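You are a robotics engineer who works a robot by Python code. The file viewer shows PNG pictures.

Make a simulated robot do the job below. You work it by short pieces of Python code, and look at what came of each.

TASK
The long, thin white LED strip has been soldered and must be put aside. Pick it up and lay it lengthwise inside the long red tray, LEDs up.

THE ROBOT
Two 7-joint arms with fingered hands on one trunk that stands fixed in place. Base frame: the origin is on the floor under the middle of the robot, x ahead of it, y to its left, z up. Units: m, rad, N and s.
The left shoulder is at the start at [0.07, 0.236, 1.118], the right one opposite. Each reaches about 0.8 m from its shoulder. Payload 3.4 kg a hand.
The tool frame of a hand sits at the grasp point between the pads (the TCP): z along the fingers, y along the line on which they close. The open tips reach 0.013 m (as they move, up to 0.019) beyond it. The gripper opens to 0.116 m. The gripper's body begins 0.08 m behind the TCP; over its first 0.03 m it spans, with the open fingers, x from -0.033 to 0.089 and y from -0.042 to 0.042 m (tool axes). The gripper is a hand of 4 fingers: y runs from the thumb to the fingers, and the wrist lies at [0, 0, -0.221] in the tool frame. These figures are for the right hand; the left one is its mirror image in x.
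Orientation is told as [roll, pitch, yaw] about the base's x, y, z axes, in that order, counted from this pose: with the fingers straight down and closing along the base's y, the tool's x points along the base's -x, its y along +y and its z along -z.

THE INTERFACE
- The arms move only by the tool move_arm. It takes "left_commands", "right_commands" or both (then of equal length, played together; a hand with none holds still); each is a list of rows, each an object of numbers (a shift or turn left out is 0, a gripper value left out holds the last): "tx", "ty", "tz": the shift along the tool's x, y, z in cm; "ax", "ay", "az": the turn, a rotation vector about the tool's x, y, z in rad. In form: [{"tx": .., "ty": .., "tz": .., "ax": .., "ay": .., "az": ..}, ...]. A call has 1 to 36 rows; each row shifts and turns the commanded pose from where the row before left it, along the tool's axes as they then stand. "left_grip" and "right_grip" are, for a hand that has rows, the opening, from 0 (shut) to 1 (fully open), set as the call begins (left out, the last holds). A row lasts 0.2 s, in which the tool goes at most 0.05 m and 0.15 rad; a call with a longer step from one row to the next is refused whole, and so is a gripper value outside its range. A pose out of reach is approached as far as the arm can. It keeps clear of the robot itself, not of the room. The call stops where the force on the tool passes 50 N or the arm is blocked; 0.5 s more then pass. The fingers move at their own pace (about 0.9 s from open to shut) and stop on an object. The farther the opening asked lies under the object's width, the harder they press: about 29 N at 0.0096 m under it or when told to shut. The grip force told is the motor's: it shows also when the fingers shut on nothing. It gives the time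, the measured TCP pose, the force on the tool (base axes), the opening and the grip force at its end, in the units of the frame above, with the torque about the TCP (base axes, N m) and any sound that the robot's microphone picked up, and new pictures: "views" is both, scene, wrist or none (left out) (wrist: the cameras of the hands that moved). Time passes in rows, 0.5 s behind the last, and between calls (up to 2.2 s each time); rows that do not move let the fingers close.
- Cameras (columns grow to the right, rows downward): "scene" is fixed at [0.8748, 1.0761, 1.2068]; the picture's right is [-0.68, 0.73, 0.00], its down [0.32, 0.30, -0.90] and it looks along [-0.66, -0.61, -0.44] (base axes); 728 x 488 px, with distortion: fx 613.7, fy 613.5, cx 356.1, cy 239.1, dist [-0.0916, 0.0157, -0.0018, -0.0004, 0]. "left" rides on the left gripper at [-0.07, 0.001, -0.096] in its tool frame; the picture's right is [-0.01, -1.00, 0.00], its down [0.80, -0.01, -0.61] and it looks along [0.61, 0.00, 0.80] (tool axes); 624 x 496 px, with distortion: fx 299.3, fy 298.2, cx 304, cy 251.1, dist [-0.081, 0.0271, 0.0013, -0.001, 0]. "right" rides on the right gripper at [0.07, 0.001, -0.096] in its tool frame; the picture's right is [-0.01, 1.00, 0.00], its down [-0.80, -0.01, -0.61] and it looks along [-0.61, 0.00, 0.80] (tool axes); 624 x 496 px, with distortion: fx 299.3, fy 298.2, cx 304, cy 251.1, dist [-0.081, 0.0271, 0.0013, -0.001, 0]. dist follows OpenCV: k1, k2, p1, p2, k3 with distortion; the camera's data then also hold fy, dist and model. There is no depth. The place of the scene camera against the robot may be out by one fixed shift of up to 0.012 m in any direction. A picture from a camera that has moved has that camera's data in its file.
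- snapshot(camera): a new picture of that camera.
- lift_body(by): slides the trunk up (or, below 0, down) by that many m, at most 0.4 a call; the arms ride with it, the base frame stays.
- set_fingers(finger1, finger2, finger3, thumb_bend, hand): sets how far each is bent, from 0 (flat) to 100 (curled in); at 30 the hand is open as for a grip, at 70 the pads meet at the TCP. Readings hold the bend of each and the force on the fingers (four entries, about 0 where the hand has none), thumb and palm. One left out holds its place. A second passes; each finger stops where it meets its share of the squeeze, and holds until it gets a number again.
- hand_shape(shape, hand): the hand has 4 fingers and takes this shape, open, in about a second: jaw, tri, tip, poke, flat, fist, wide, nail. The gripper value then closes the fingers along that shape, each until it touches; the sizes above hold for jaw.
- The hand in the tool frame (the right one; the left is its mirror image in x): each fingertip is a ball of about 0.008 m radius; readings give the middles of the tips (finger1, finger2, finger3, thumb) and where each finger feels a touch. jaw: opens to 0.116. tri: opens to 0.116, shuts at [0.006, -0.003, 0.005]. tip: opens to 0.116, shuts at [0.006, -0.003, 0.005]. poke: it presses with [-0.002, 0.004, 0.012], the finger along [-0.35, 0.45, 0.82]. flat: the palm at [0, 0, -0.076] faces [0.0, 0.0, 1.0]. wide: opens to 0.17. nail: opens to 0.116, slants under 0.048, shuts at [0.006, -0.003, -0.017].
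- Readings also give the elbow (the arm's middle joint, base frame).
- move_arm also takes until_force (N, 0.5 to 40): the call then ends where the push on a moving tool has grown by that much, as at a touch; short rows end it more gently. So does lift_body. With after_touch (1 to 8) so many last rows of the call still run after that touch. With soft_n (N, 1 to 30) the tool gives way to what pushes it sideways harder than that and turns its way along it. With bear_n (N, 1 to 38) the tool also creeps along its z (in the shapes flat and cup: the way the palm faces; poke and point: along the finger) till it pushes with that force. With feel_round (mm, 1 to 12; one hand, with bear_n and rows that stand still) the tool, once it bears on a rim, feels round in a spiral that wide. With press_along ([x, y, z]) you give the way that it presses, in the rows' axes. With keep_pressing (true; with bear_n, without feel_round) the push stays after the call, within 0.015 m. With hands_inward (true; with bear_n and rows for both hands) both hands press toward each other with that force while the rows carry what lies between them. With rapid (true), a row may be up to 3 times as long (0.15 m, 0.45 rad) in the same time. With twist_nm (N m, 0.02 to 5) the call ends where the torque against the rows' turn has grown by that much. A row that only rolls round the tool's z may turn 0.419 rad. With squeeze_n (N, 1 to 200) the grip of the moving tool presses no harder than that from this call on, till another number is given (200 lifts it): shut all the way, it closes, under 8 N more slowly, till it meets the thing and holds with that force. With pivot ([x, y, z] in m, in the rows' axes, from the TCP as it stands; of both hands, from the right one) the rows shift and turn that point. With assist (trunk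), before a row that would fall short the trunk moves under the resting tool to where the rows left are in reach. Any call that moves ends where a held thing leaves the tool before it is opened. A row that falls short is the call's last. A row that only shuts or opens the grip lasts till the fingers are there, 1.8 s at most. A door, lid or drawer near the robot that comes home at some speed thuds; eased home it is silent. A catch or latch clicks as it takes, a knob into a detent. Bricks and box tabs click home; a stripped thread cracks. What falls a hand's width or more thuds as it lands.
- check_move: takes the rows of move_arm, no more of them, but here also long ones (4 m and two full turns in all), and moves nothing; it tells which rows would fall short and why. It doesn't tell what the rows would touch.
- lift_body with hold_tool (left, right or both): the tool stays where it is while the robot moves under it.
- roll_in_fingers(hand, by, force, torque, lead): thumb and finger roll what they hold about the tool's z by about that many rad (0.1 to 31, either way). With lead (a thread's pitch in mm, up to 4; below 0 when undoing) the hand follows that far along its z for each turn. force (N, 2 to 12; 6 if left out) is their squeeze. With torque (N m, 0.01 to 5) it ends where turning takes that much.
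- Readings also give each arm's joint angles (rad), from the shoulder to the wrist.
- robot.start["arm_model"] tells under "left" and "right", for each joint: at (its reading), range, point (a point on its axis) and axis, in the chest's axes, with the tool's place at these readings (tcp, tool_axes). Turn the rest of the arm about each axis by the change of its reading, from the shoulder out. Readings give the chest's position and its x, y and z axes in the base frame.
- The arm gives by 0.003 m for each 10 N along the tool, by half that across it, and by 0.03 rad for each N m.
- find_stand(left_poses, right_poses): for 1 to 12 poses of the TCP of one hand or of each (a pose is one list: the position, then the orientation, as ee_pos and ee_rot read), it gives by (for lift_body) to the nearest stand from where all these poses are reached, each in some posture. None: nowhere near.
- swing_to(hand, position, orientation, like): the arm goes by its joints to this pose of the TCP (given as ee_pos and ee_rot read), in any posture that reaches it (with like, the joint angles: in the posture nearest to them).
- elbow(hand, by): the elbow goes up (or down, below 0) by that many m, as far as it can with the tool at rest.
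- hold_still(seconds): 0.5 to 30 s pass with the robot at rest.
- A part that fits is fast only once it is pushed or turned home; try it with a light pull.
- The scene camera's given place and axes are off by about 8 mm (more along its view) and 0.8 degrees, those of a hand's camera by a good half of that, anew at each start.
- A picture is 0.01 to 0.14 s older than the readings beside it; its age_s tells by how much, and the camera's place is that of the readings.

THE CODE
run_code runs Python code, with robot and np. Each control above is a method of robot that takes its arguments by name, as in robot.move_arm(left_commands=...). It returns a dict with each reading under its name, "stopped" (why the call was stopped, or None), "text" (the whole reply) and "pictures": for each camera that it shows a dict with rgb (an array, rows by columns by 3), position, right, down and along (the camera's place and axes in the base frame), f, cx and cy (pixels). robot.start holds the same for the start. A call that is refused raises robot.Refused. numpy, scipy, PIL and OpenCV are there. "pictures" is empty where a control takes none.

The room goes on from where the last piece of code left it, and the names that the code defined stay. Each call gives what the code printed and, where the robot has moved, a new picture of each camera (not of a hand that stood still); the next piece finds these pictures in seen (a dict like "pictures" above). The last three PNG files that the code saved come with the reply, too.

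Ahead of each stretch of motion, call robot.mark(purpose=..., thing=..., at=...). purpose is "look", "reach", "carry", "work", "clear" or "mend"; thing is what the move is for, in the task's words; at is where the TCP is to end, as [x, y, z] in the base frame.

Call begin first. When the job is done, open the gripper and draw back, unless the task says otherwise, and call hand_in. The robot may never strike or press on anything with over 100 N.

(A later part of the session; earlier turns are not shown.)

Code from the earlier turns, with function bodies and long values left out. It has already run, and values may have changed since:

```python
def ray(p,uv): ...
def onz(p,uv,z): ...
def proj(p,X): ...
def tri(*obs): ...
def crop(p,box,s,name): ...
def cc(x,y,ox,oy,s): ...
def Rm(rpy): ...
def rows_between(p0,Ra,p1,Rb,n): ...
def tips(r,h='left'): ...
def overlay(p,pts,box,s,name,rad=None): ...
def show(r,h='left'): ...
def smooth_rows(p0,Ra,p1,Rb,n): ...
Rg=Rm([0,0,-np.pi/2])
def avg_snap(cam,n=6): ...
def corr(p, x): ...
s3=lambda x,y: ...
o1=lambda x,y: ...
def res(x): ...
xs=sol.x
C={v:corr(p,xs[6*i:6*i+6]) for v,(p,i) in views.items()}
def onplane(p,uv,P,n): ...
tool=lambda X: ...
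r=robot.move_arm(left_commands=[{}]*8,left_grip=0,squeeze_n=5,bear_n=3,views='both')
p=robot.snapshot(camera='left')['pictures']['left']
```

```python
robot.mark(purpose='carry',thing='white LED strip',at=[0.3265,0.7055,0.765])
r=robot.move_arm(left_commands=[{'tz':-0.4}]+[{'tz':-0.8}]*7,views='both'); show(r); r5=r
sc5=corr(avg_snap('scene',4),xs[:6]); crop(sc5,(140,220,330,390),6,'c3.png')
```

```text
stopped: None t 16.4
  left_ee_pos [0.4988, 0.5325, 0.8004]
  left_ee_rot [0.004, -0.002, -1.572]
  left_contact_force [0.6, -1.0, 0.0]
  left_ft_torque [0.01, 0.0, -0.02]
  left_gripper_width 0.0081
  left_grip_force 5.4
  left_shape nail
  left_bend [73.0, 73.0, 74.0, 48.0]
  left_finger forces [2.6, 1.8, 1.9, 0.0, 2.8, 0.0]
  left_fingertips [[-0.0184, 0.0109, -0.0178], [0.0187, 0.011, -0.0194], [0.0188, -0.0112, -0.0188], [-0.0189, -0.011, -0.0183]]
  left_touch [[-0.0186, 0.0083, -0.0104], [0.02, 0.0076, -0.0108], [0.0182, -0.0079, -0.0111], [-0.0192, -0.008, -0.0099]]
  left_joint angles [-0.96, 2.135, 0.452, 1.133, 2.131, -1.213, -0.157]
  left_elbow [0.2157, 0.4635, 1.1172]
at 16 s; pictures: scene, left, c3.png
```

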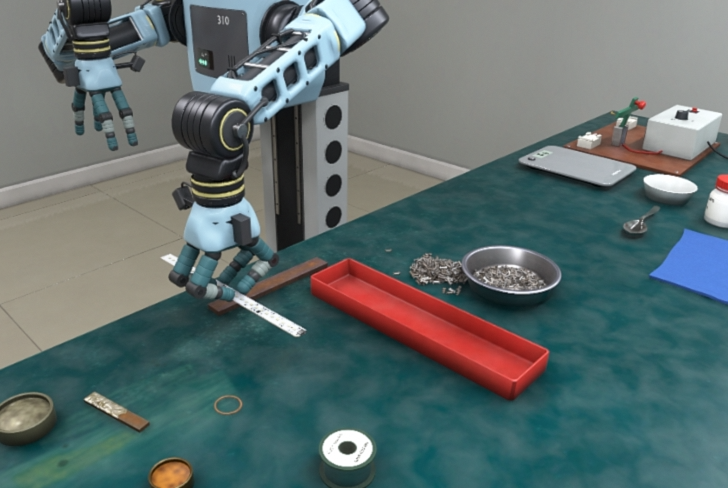

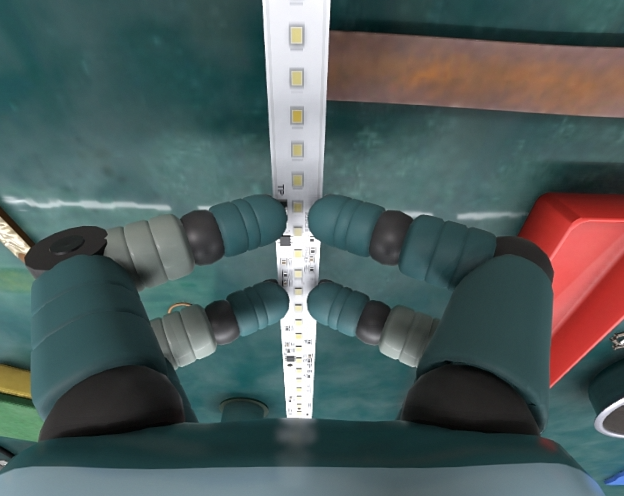

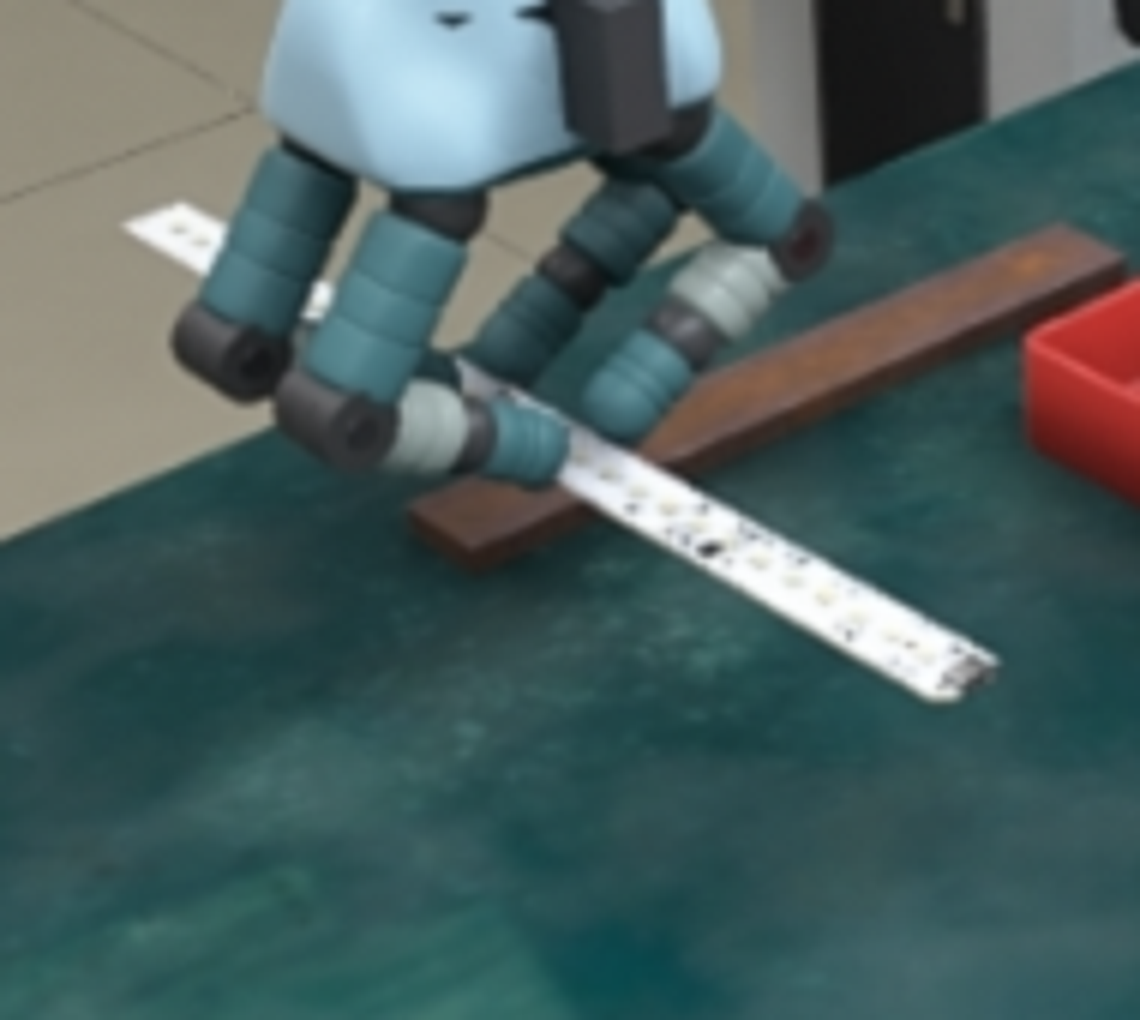

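```python
pe=np.array(r5['left_ee_pos']); Re=Rm(r5['left_ee_rot']); ex=Re[:,0]; ey=Re[:,1]
s5=lambda x,y:cc(x,y,140,220,6)
for nm,q,yo in [('near-',(181,202),-0.0083),('near+',(121,226),0.0083),('far-',(1001,662),-0.0083),('far+',(930,701),0.0083),('conn',(978,678),0)]:
    print(nm,tool(onplane(sc5,s5(*q),pe+ey*yo,ey)))
for nm,q,xo in [('f3 tip',(620,402),0.019),('f3 dip',(688,335),0.019),('f3 hub face',(806,240),0.030),('f2 hub face',(362,430),0.030),('f1 hub face',(256,360),-0.008),('f2 dip',(468,436),0.019)]:
    print(nm,tool(onplane(sc5,s5(*q),pe+ex*xo,ex)))
for z in (0.78,0.79,0.80):
    print(z,[onz(C['sc'],cc(*q,290,230,4),z).round(3)[:2] for q in [(688,130),(730,205),(830,245),(930,254),(1040,228),(1086,175),(850,62)]],[onz(C['L0'],q,z).round(3)[:2] for q in [(20,202),(65,207),(0,258),(30,283)]])
hov2=np.array([0.3265,0.7055,0.797])
rows=smooth_rows(pe,Re,hov2,Rg,11)
print(robot.check_move(left_commands=rows+[{'tz':1.0}]*5)['text'])
```

```text
near- [-0.1491 -0.0083 -0.0062]
near+ [-0.148   0.0083 -0.0065]
far- [ 0.1345 -0.0083 -0.0153]
far+ [ 0.1334  0.0083 -0.0143]
conn [ 0.1374  0.     -0.0173]
f3 tip [ 0.019  -0.0096 -0.0221]
f3 dip [ 0.019  -0.0278 -0.0305]
f3 hub face [ 0.03   -0.0511 -0.0481]
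f2 hub face [ 0.03    0.057  -0.0485]
f1 hub face [-0.008   0.056  -0.0476]
f2 dip [ 0.019   0.0271 -0.0297]
0.78 [array([0.18 , 0.665]), array([0.216, 0.707]), array([0.215, 0.747]), array([0.196, 0.775]), array([0.154, 0.794]), array([0.108, 0.789]), array([0.089, 0.679])] [array([0.216, 0.732]), array([0.21 , 0.685]), array([0.14 , 0.802]), array([0.099, 0.788])]
0.79 [array([0.196, 0.675]), array([0.231, 0.716]), array([0.23 , 0.755]), array([0.212, 0.782]), array([0.171, 0.801]), array([0.126, 0.796]), array([0.107, 0.689])] [array([0.222, 0.721]), array([0.216, 0.676]), array([0.148, 0.789]), array([0.108, 0.775])]
0.8 [array([0.212, 0.685]), array([0.246, 0.725]), array([0.245, 0.763]), array([0.228, 0.79 ]), array([0.187, 0.808]), array([0.143, 0.803]), array([0.126, 0.698])] [array([0.227, 0.71 ]), array([0.221, 0.667]), array([0.157, 0.775]), array([0.118, 0.762])]
every row is in reach
left fingertips at the last pose, as now bent (base frame): [[0.338, 0.687, 0.767], [0.338, 0.725, 0.769], [0.316, 0.725, 0.769], [0.316, 0.687, 0.767]]
at 16 s; pictures: scene
```

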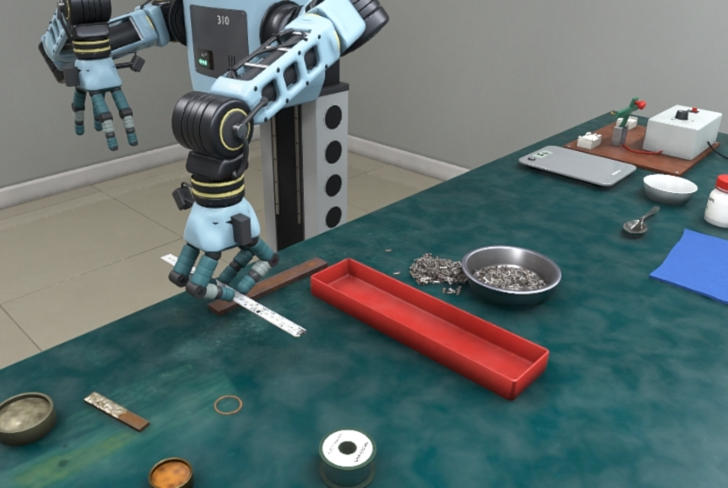

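```python
hov2=np.array([0.3267,0.705,0.795]); Rt=Rm([0,0,-np.pi/2-0.004])
robot.mark(purpose='carry',thing='white LED strip',at=[0.3267,0.705,0.757])
rows=smooth_rows(pe,Re,hov2,Rt,11)
r=robot.move_arm(left_commands=rows,views='both'); show(r); r6=r
sc6=corr(avg_snap('scene',4),xs[:6]); crop(sc6,(290,220,570,410),4,'c3.png')
L6=corr(r6['pictures']['left'],xs[6:12])
```

```text
stopped: None t 19.1
  left_ee_pos [0.328, 0.7064, 0.7979]
  left_ee_rot [-0.001, 0.003, -1.571]
  left_contact_force [0.0, 0.3, 0.0]
  left_ft_torque [0.02, 0.02, -0.03]
  left_gripper_width 0.0081
  left_grip_force 5.3
  left_shape nail
  left_bend [73.0, 73.0, 74.0, 48.0]
  left_finger forces [3.1, 1.8, 2.2, 0.1, 2.7, 0.1]
  left_fingertips [[-0.0184, 0.0109, -0.0178], [0.0195, 0.0117, -0.0183], [0.0182, -0.0102, -0.0179], [-0.0186, -0.011, -0.0185]]
  left_touch [[-0.0183, 0.0079, -0.0103], [0.0192, 0.0079, -0.0083], [0.018, -0.008, -0.0106], [-0.019, -0.0079, -0.0111]]
  left_joint angles [-0.291, 1.468, 0.368, 1.011, 1.442, -1.578, -0.595]
  left_elbow [0.089, 0.5108, 1.0231]
at 19 s; pictures: scene, left, c3.png
```

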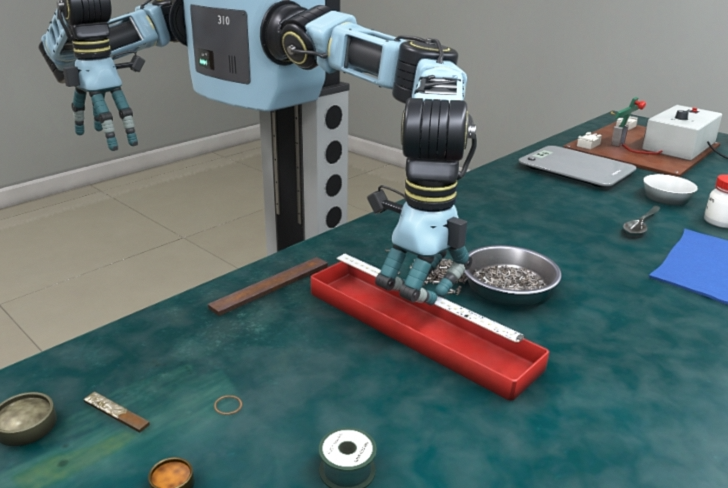

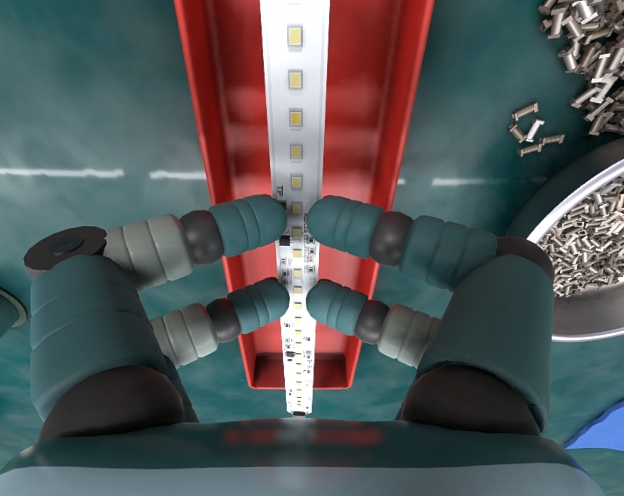

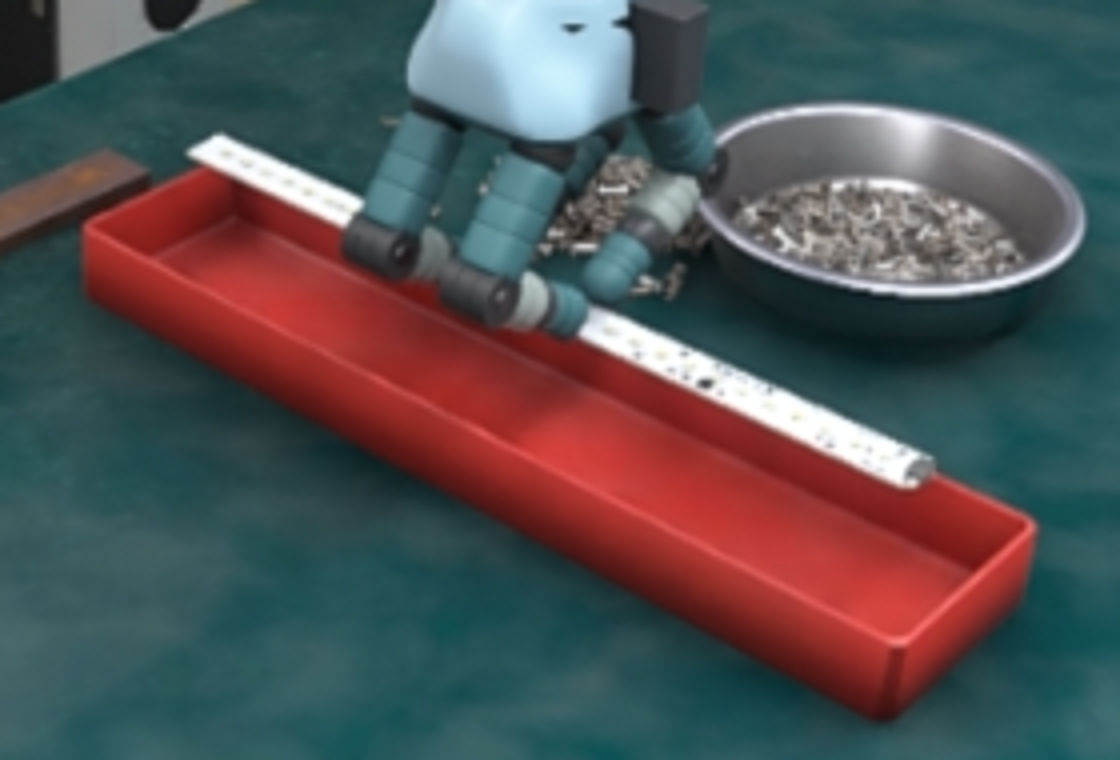

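```python
pe=np.array(r6['left_ee_pos']); Re=Rm(r6['left_ee_rot']); ex=Re[:,0]; ey=Re[:,1]
s6=lambda x,y:cc(x,y,290,220,4)
for nm,q,yo in [('near-',(219,132),-0.0083),('near+',(186,153),0.0083),('far-',(936,458),-0.0083),('far+',(905,489),0.0083)]:
    X=onplane(sc6,s6(*q),pe+ey*yo,ey); print(nm,tool(X),X.round(4))
im=L6['rgb'].astype(int); red=(im[...,0]>90)&(im[...,0]>1.6*im[...,1])
for v in (5,60,120,170,270,365,380):
    u=np.where(red[v,150:460])[0]+150
    a,b=onz(L6,(u.min()-.5,v),0.7795),onz(L6,(u.max()+.5,v),0.7795)
    print(v,a.round(4),b.round(4),((a+b)/2).round(4))
print('far rim',onz(L6,(270,389),0.7795),onz(L6,(330,389),0.7795))
crop(L6,(220,150,380,430),4,'c1.png')
```

```text
near- [-0.1464 -0.0083 -0.0119] [0.3197 0.56   0.8094]
near+ [-0.1462  0.0083 -0.01  ] [0.3363 0.5602 0.8074]
far- [ 0.1361 -0.0083 -0.0102] [0.3197 0.8425 0.8085]
far+ [ 0.136   0.0083 -0.0082] [0.3363 0.8424 0.8065]
5 [0.3642 0.6316 0.7795] [0.2836 0.6309 0.7795] [0.3239 0.6313 0.7795]
60 [0.3643 0.6467 0.7795] [0.2837 0.646  0.7795] [0.324  0.6464 0.7795]
120 [0.3644 0.6665 0.7795] [0.2842 0.6659 0.7795] [0.3243 0.6662 0.7795]
170 [0.3646 0.6864 0.7795] [0.2842 0.6859 0.7795] [0.3244 0.6861 0.7795]
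270 [0.3651 0.7412 0.7795] [0.2844 0.7407 0.7795] [0.3248 0.741  0.7795]
365 [0.3655 0.8312 0.7795] [0.2852 0.8308 0.7795] [0.3254 0.831  0.7795]
380 [0.3658 0.8521 0.7795] [0.2857 0.8516 0.7795] [0.3258 0.8518 0.7795]
far rim [0.34894839 0.86552632 0.7795    ] [0.30191594 0.86527976 0.7795    ]
at 19 s; pictures: c1.png
```

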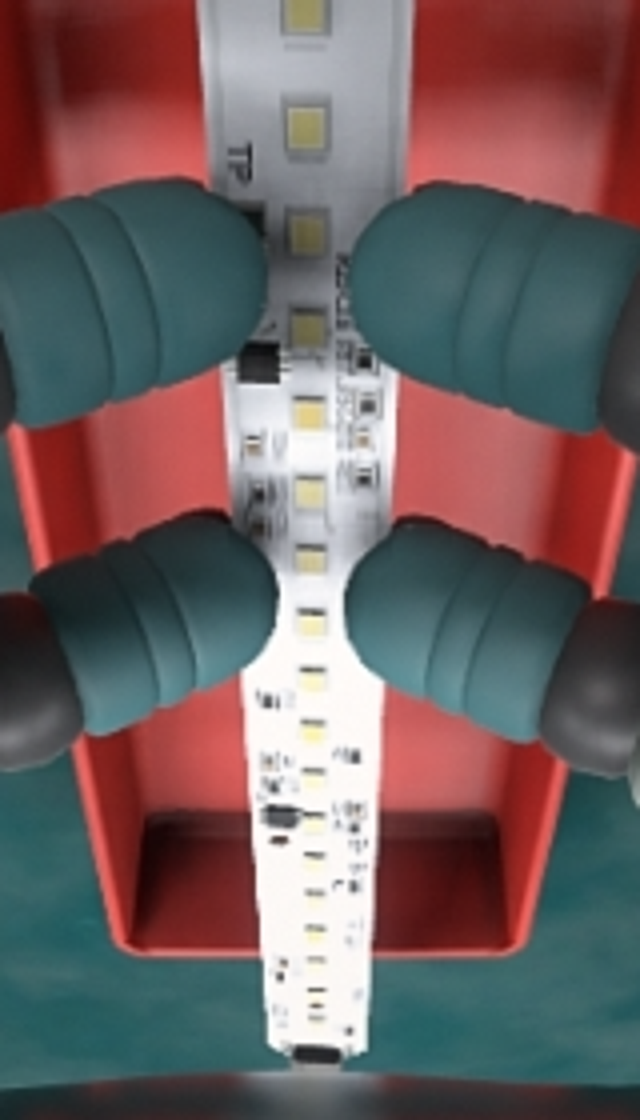

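```python
robot.mark(purpose='carry',thing='white LED strip',at=[0.3247,0.7045,0.755])
mid=np.array([0.3247,0.7045,0.774]); Rt=Rm([0,0,-np.pi/2-0.005])
rows=rows_between(pe,Re,mid,Rt,5)+[{'tz':0.4}]*3+[{'tz':0.25}]*2+[{'tz':0.2}]
r=robot.move_arm(left_commands=rows,until_force=2.0,views='both'); show(r); r7=r
sc7=corr(avg_snap('scene',4),xs[:6]); crop(sc7,(290,220,570,410),4,'c3.png')
```

```text
stopped: stopped in row 11 (left hand): the force on the tool changed by as much as was asked; the commanded pose now lies on the row's line, as far along as the tool got t 22.0
  left_ee_pos [0.3247, 0.7053, 0.7574]
  left_ee_rot [-0.007, 0.003, -1.58]
  left_contact_force [-0.2, -0.5, 1.1]
  left_ft_torque [-0.01, 0.02, 0.04]
  left_gripper_width 0.0074
  left_grip_force 4.7
  left_shape nail
  left_bend [73.0, 73.0, 73.0, 48.0]
  left_finger forces [2.5, 2.5, 2.5, 0.0, 3.6, 0.0]
  left_fingertips [[-0.0184, 0.0109, -0.0178], [0.0195, 0.0117, -0.0183], [0.0182, -0.0102, -0.0179], [-0.0191, -0.0105, -0.0177]]
  left_touch [[-0.0193, 0.0078, -0.0096], [0.0192, 0.0082, -0.0107], [0.018, -0.0079, -0.0104], [-0.0189, -0.0081, -0.0099]]
  left_joint angles [-0.258, 1.436, 0.241, 1.004, 1.464, -1.484, -0.604]
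  left_elbow [0.0921, 0.5068, 1.0099]
at 22 s; pictures: scene, left, c3.png
```

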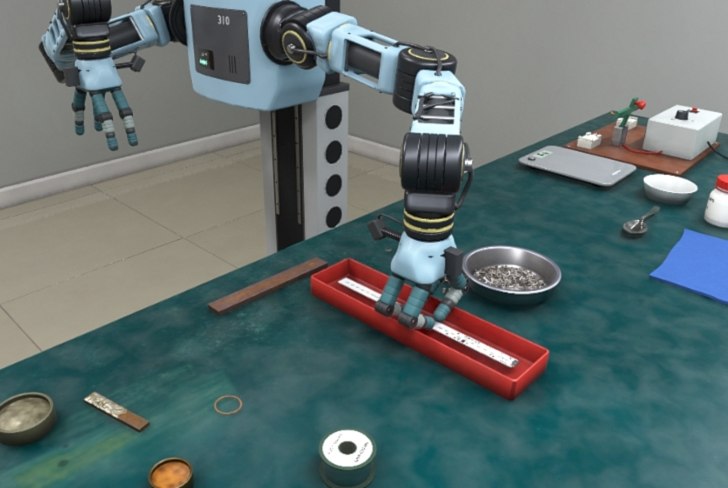

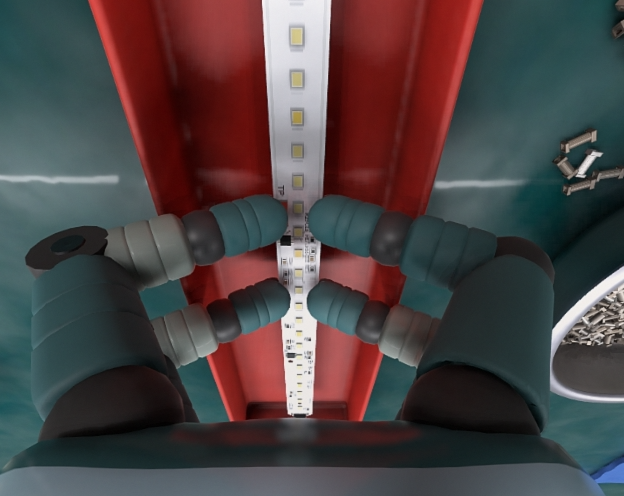

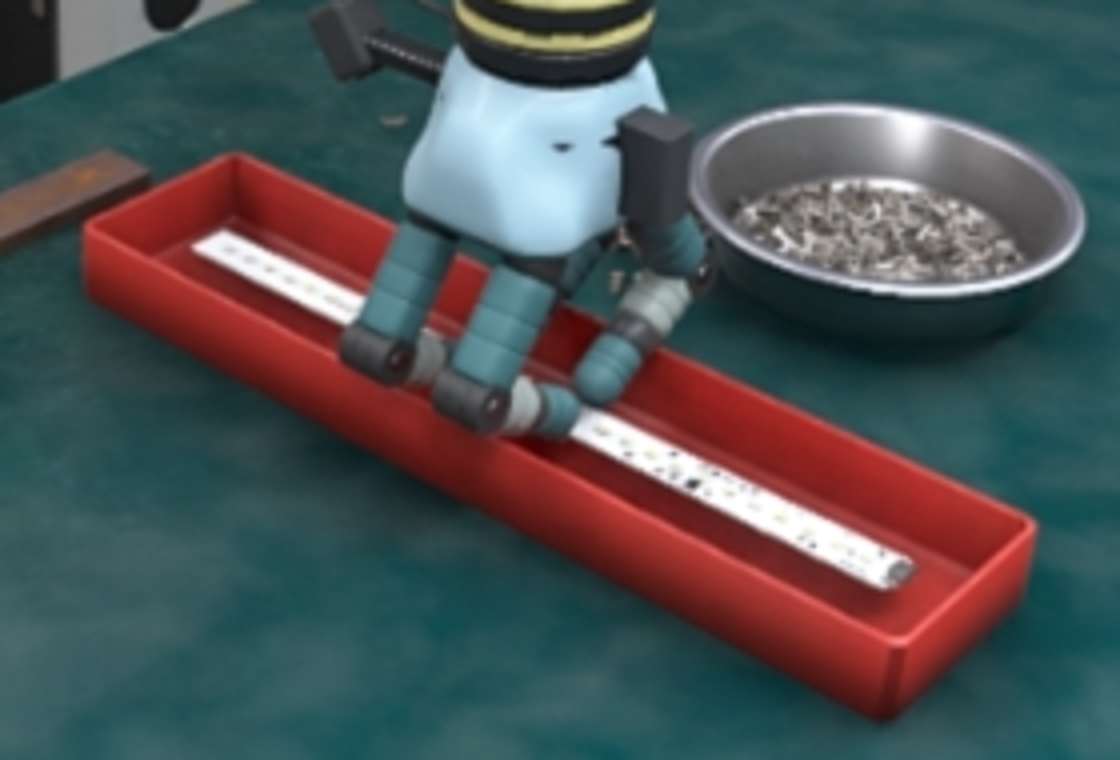

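```python
robot.mark(purpose='clear',thing='white LED strip',at=[0.3247,0.7053,0.759])
r=robot.move_arm(left_commands=[{'tz':-0.15},{},{}],left_grip=0.017/0.116,views='both'); print(r['text'][-300:]); show(r); r8=r
sc8=corr(avg_snap('scene',4),xs[:6]); crop(sc8,(290,220,570,410),4,'c3.png')
```

```text
07, 1.59, 1.311, -2.014, -0.141]
right_elbow: [0.3367, -0.2222, 0.9924]
left joints allow a turn about the tool's z of: [2.269, -3.665]
trunk travel left (down, up): [-0.553, 0.387]
chest position: [0.0031, 0.0029, 1.0461]
chest axes: [[1.0, 0.0, -0.0022], [0.0, 1.0, -0.0022], [0.0022, 0.0022, 1.0]]
stopped: None t 23.1
  left_ee_pos [0.3244, 0.705, 0.7598]
  left_ee_rot [-0.005, 0.004, -1.58]
  left_contact_force [-0.1, 0.1, 0.4]
  left_mean force [-0.01, 0.02, 0.38]
  left_ft_torque [0.01, 0.03, 0.02]
  left_gripper_width 0.0173
  left_grip_force 0.1
  left_shape nail
  left_bend [70.0, 70.0, 70.0, 48.0]
  left_finger forces [0.0, 0.0, 0.0, 0.0, 0.6, 0.1]
  left_fingertips [[-0.0193, 0.0161, -0.0182], [0.0187, 0.016, -0.0176], [0.0188, -0.0168, -0.018], [-0.0195, -0.0158, -0.0182]]
  left_touch [None, None, None, [-0.0193, -0.0349, -0.0214]]
  left_joint angles [-0.267, 1.435, 0.255, 1.007, 1.461, -1.489, -0.604]
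  left_elbow [0.0921, 0.5068, 1.0099]
at 23 s; pictures: scene, left, c3.png
```

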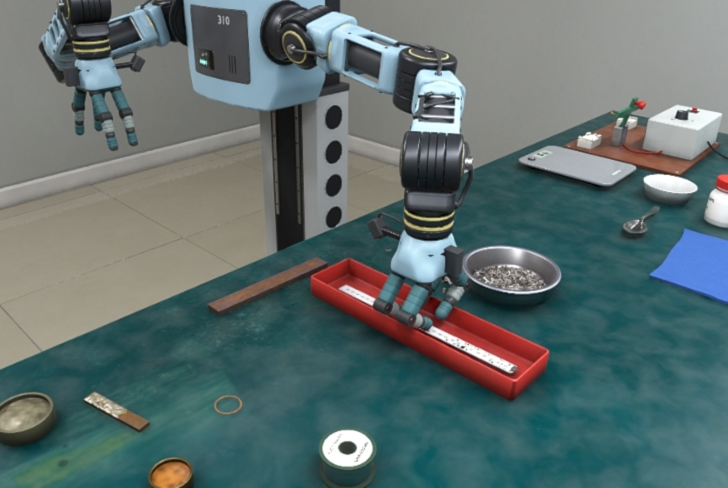

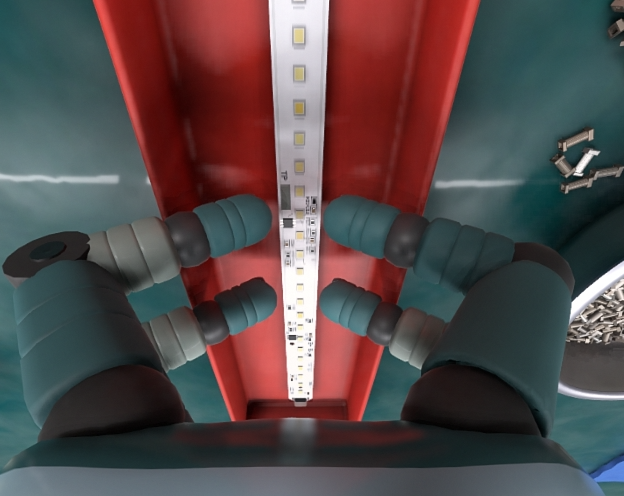

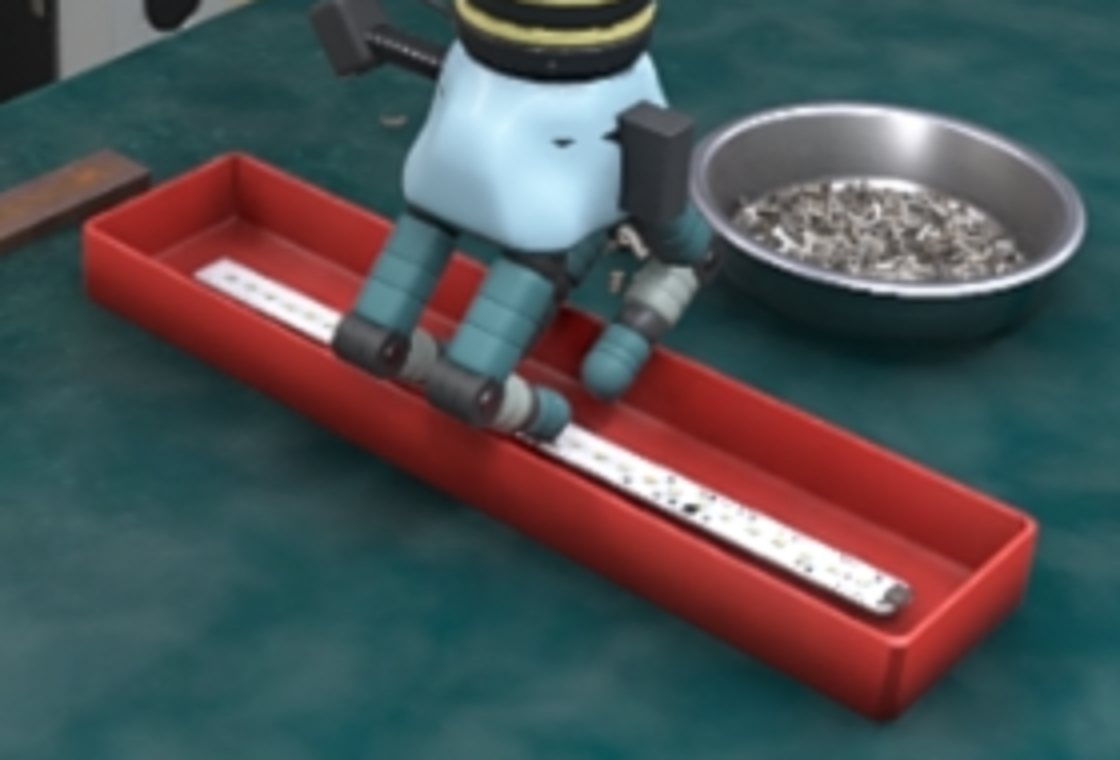

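```python
pe=np.array(r8['left_ee_pos']); Re=Rm(r8['left_ee_rot'])
end=np.array([0.325,0.62,0.895])
pre=[{'tz':-0.8},{'tz':-1.6},{'tz':-2.4}]
rows2=smooth_rows(pe+[0,0,0.048],Re,end,Re,6)
chk=robot.check_move(left_commands=pre+rows2)['text']; print(chk)
robot.mark(purpose='clear',thing='white LED strip',at=end.tolist())
r=robot.move_arm(left_commands=pre)
if r['stopped'] is None:
    r=robot.move_arm(left_commands=rows2,left_grip=1.0,views='both')
show(r); r9=r
sc9=corr(avg_snap('scene',4),xs[:6]); crop(sc9,(290,220,570,410),4,'c3.png')
```

```text
every row is in reach
left fingertips at the last pose, as now bent (base frame): [[0.34, 0.599, 0.913], [0.34, 0.637, 0.913], [0.308, 0.638, 0.913], [0.308, 0.6, 0.913]]
stopped: None t 26.1
  left_ee_pos [0.3244, 0.6183, 0.8946]
  left_ee_rot [-0.005, 0.005, -1.58]
  left_contact_force [0.5, -0.6, -0.2]
  left_ft_torque [0.02, 0.03, 0.03]
  left_gripper_width 0.1155
  left_grip_force 0.0
  left_shape nail
  left_bend [30.0, 29.0, 30.0, 30.0]
  left_finger forces [0.0, 0.0, 0.1, 0.1, 0.1, 0.1]
  left_fingertips [[-0.0195, 0.066, 0.0054], [0.0191, 0.0677, 0.005], [0.0193, -0.0662, 0.0042], [-0.0191, -0.0658, 0.0047]]
  left_joint angles [-0.407, 1.302, 0.902, 1.506, 1.253, -2.018, -0.318]
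  left_elbow [0.0661, 0.5073, 0.9963]
at 26 s; pictures: scene, left, c3.png
```

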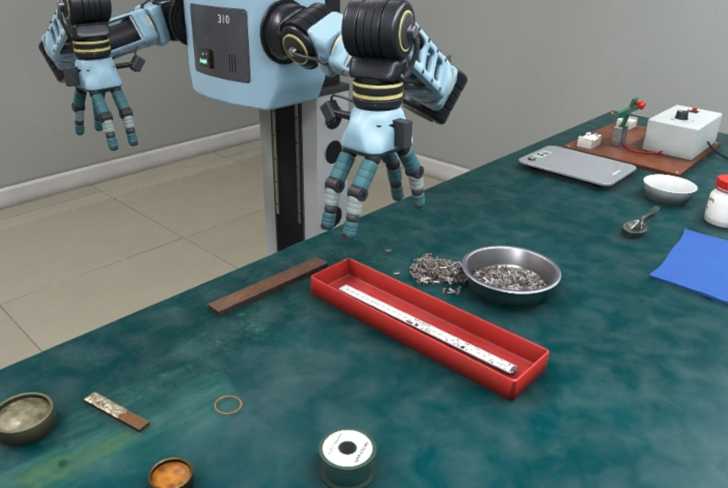

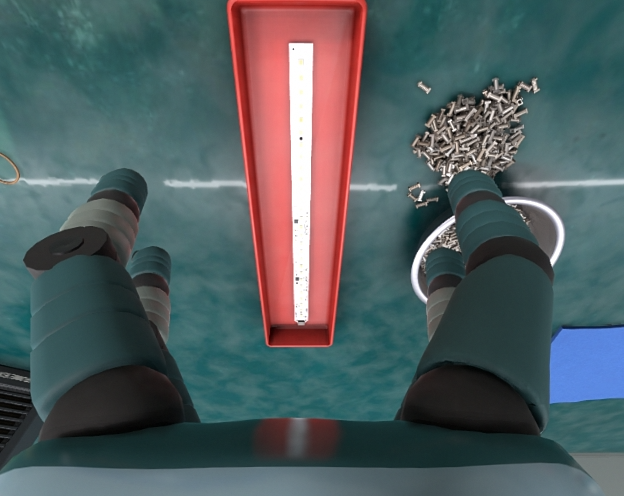

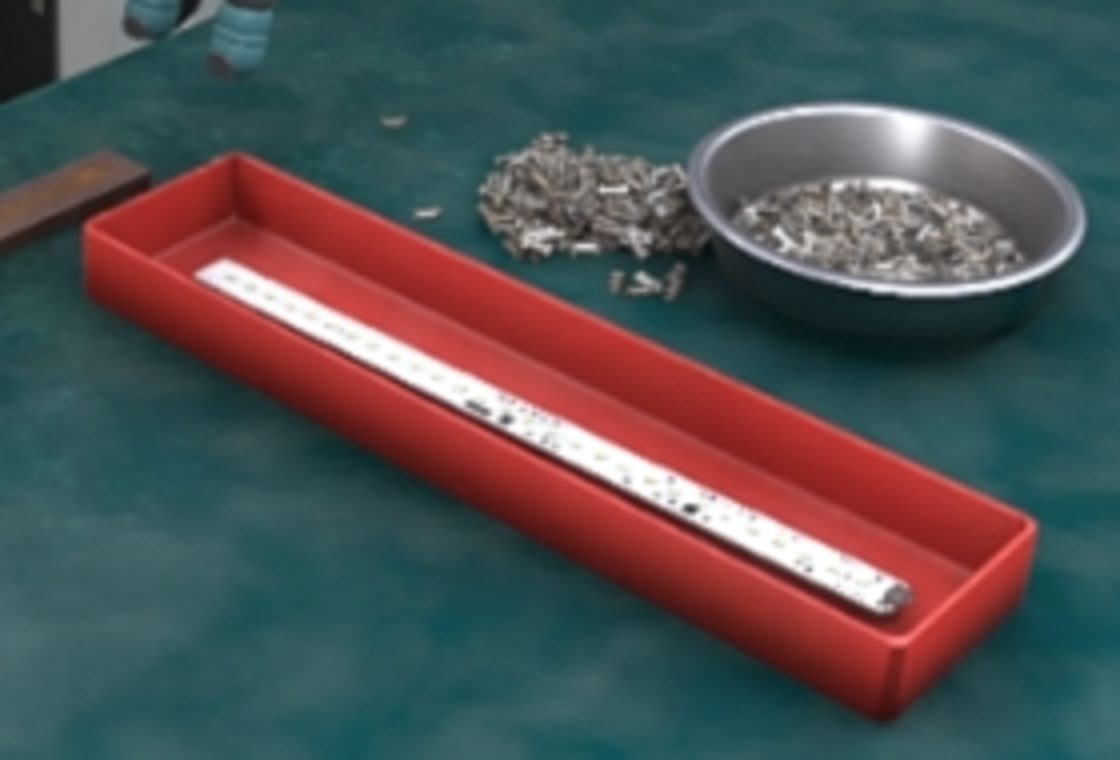

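Request:
hand_in()

```text
Handed in.
```

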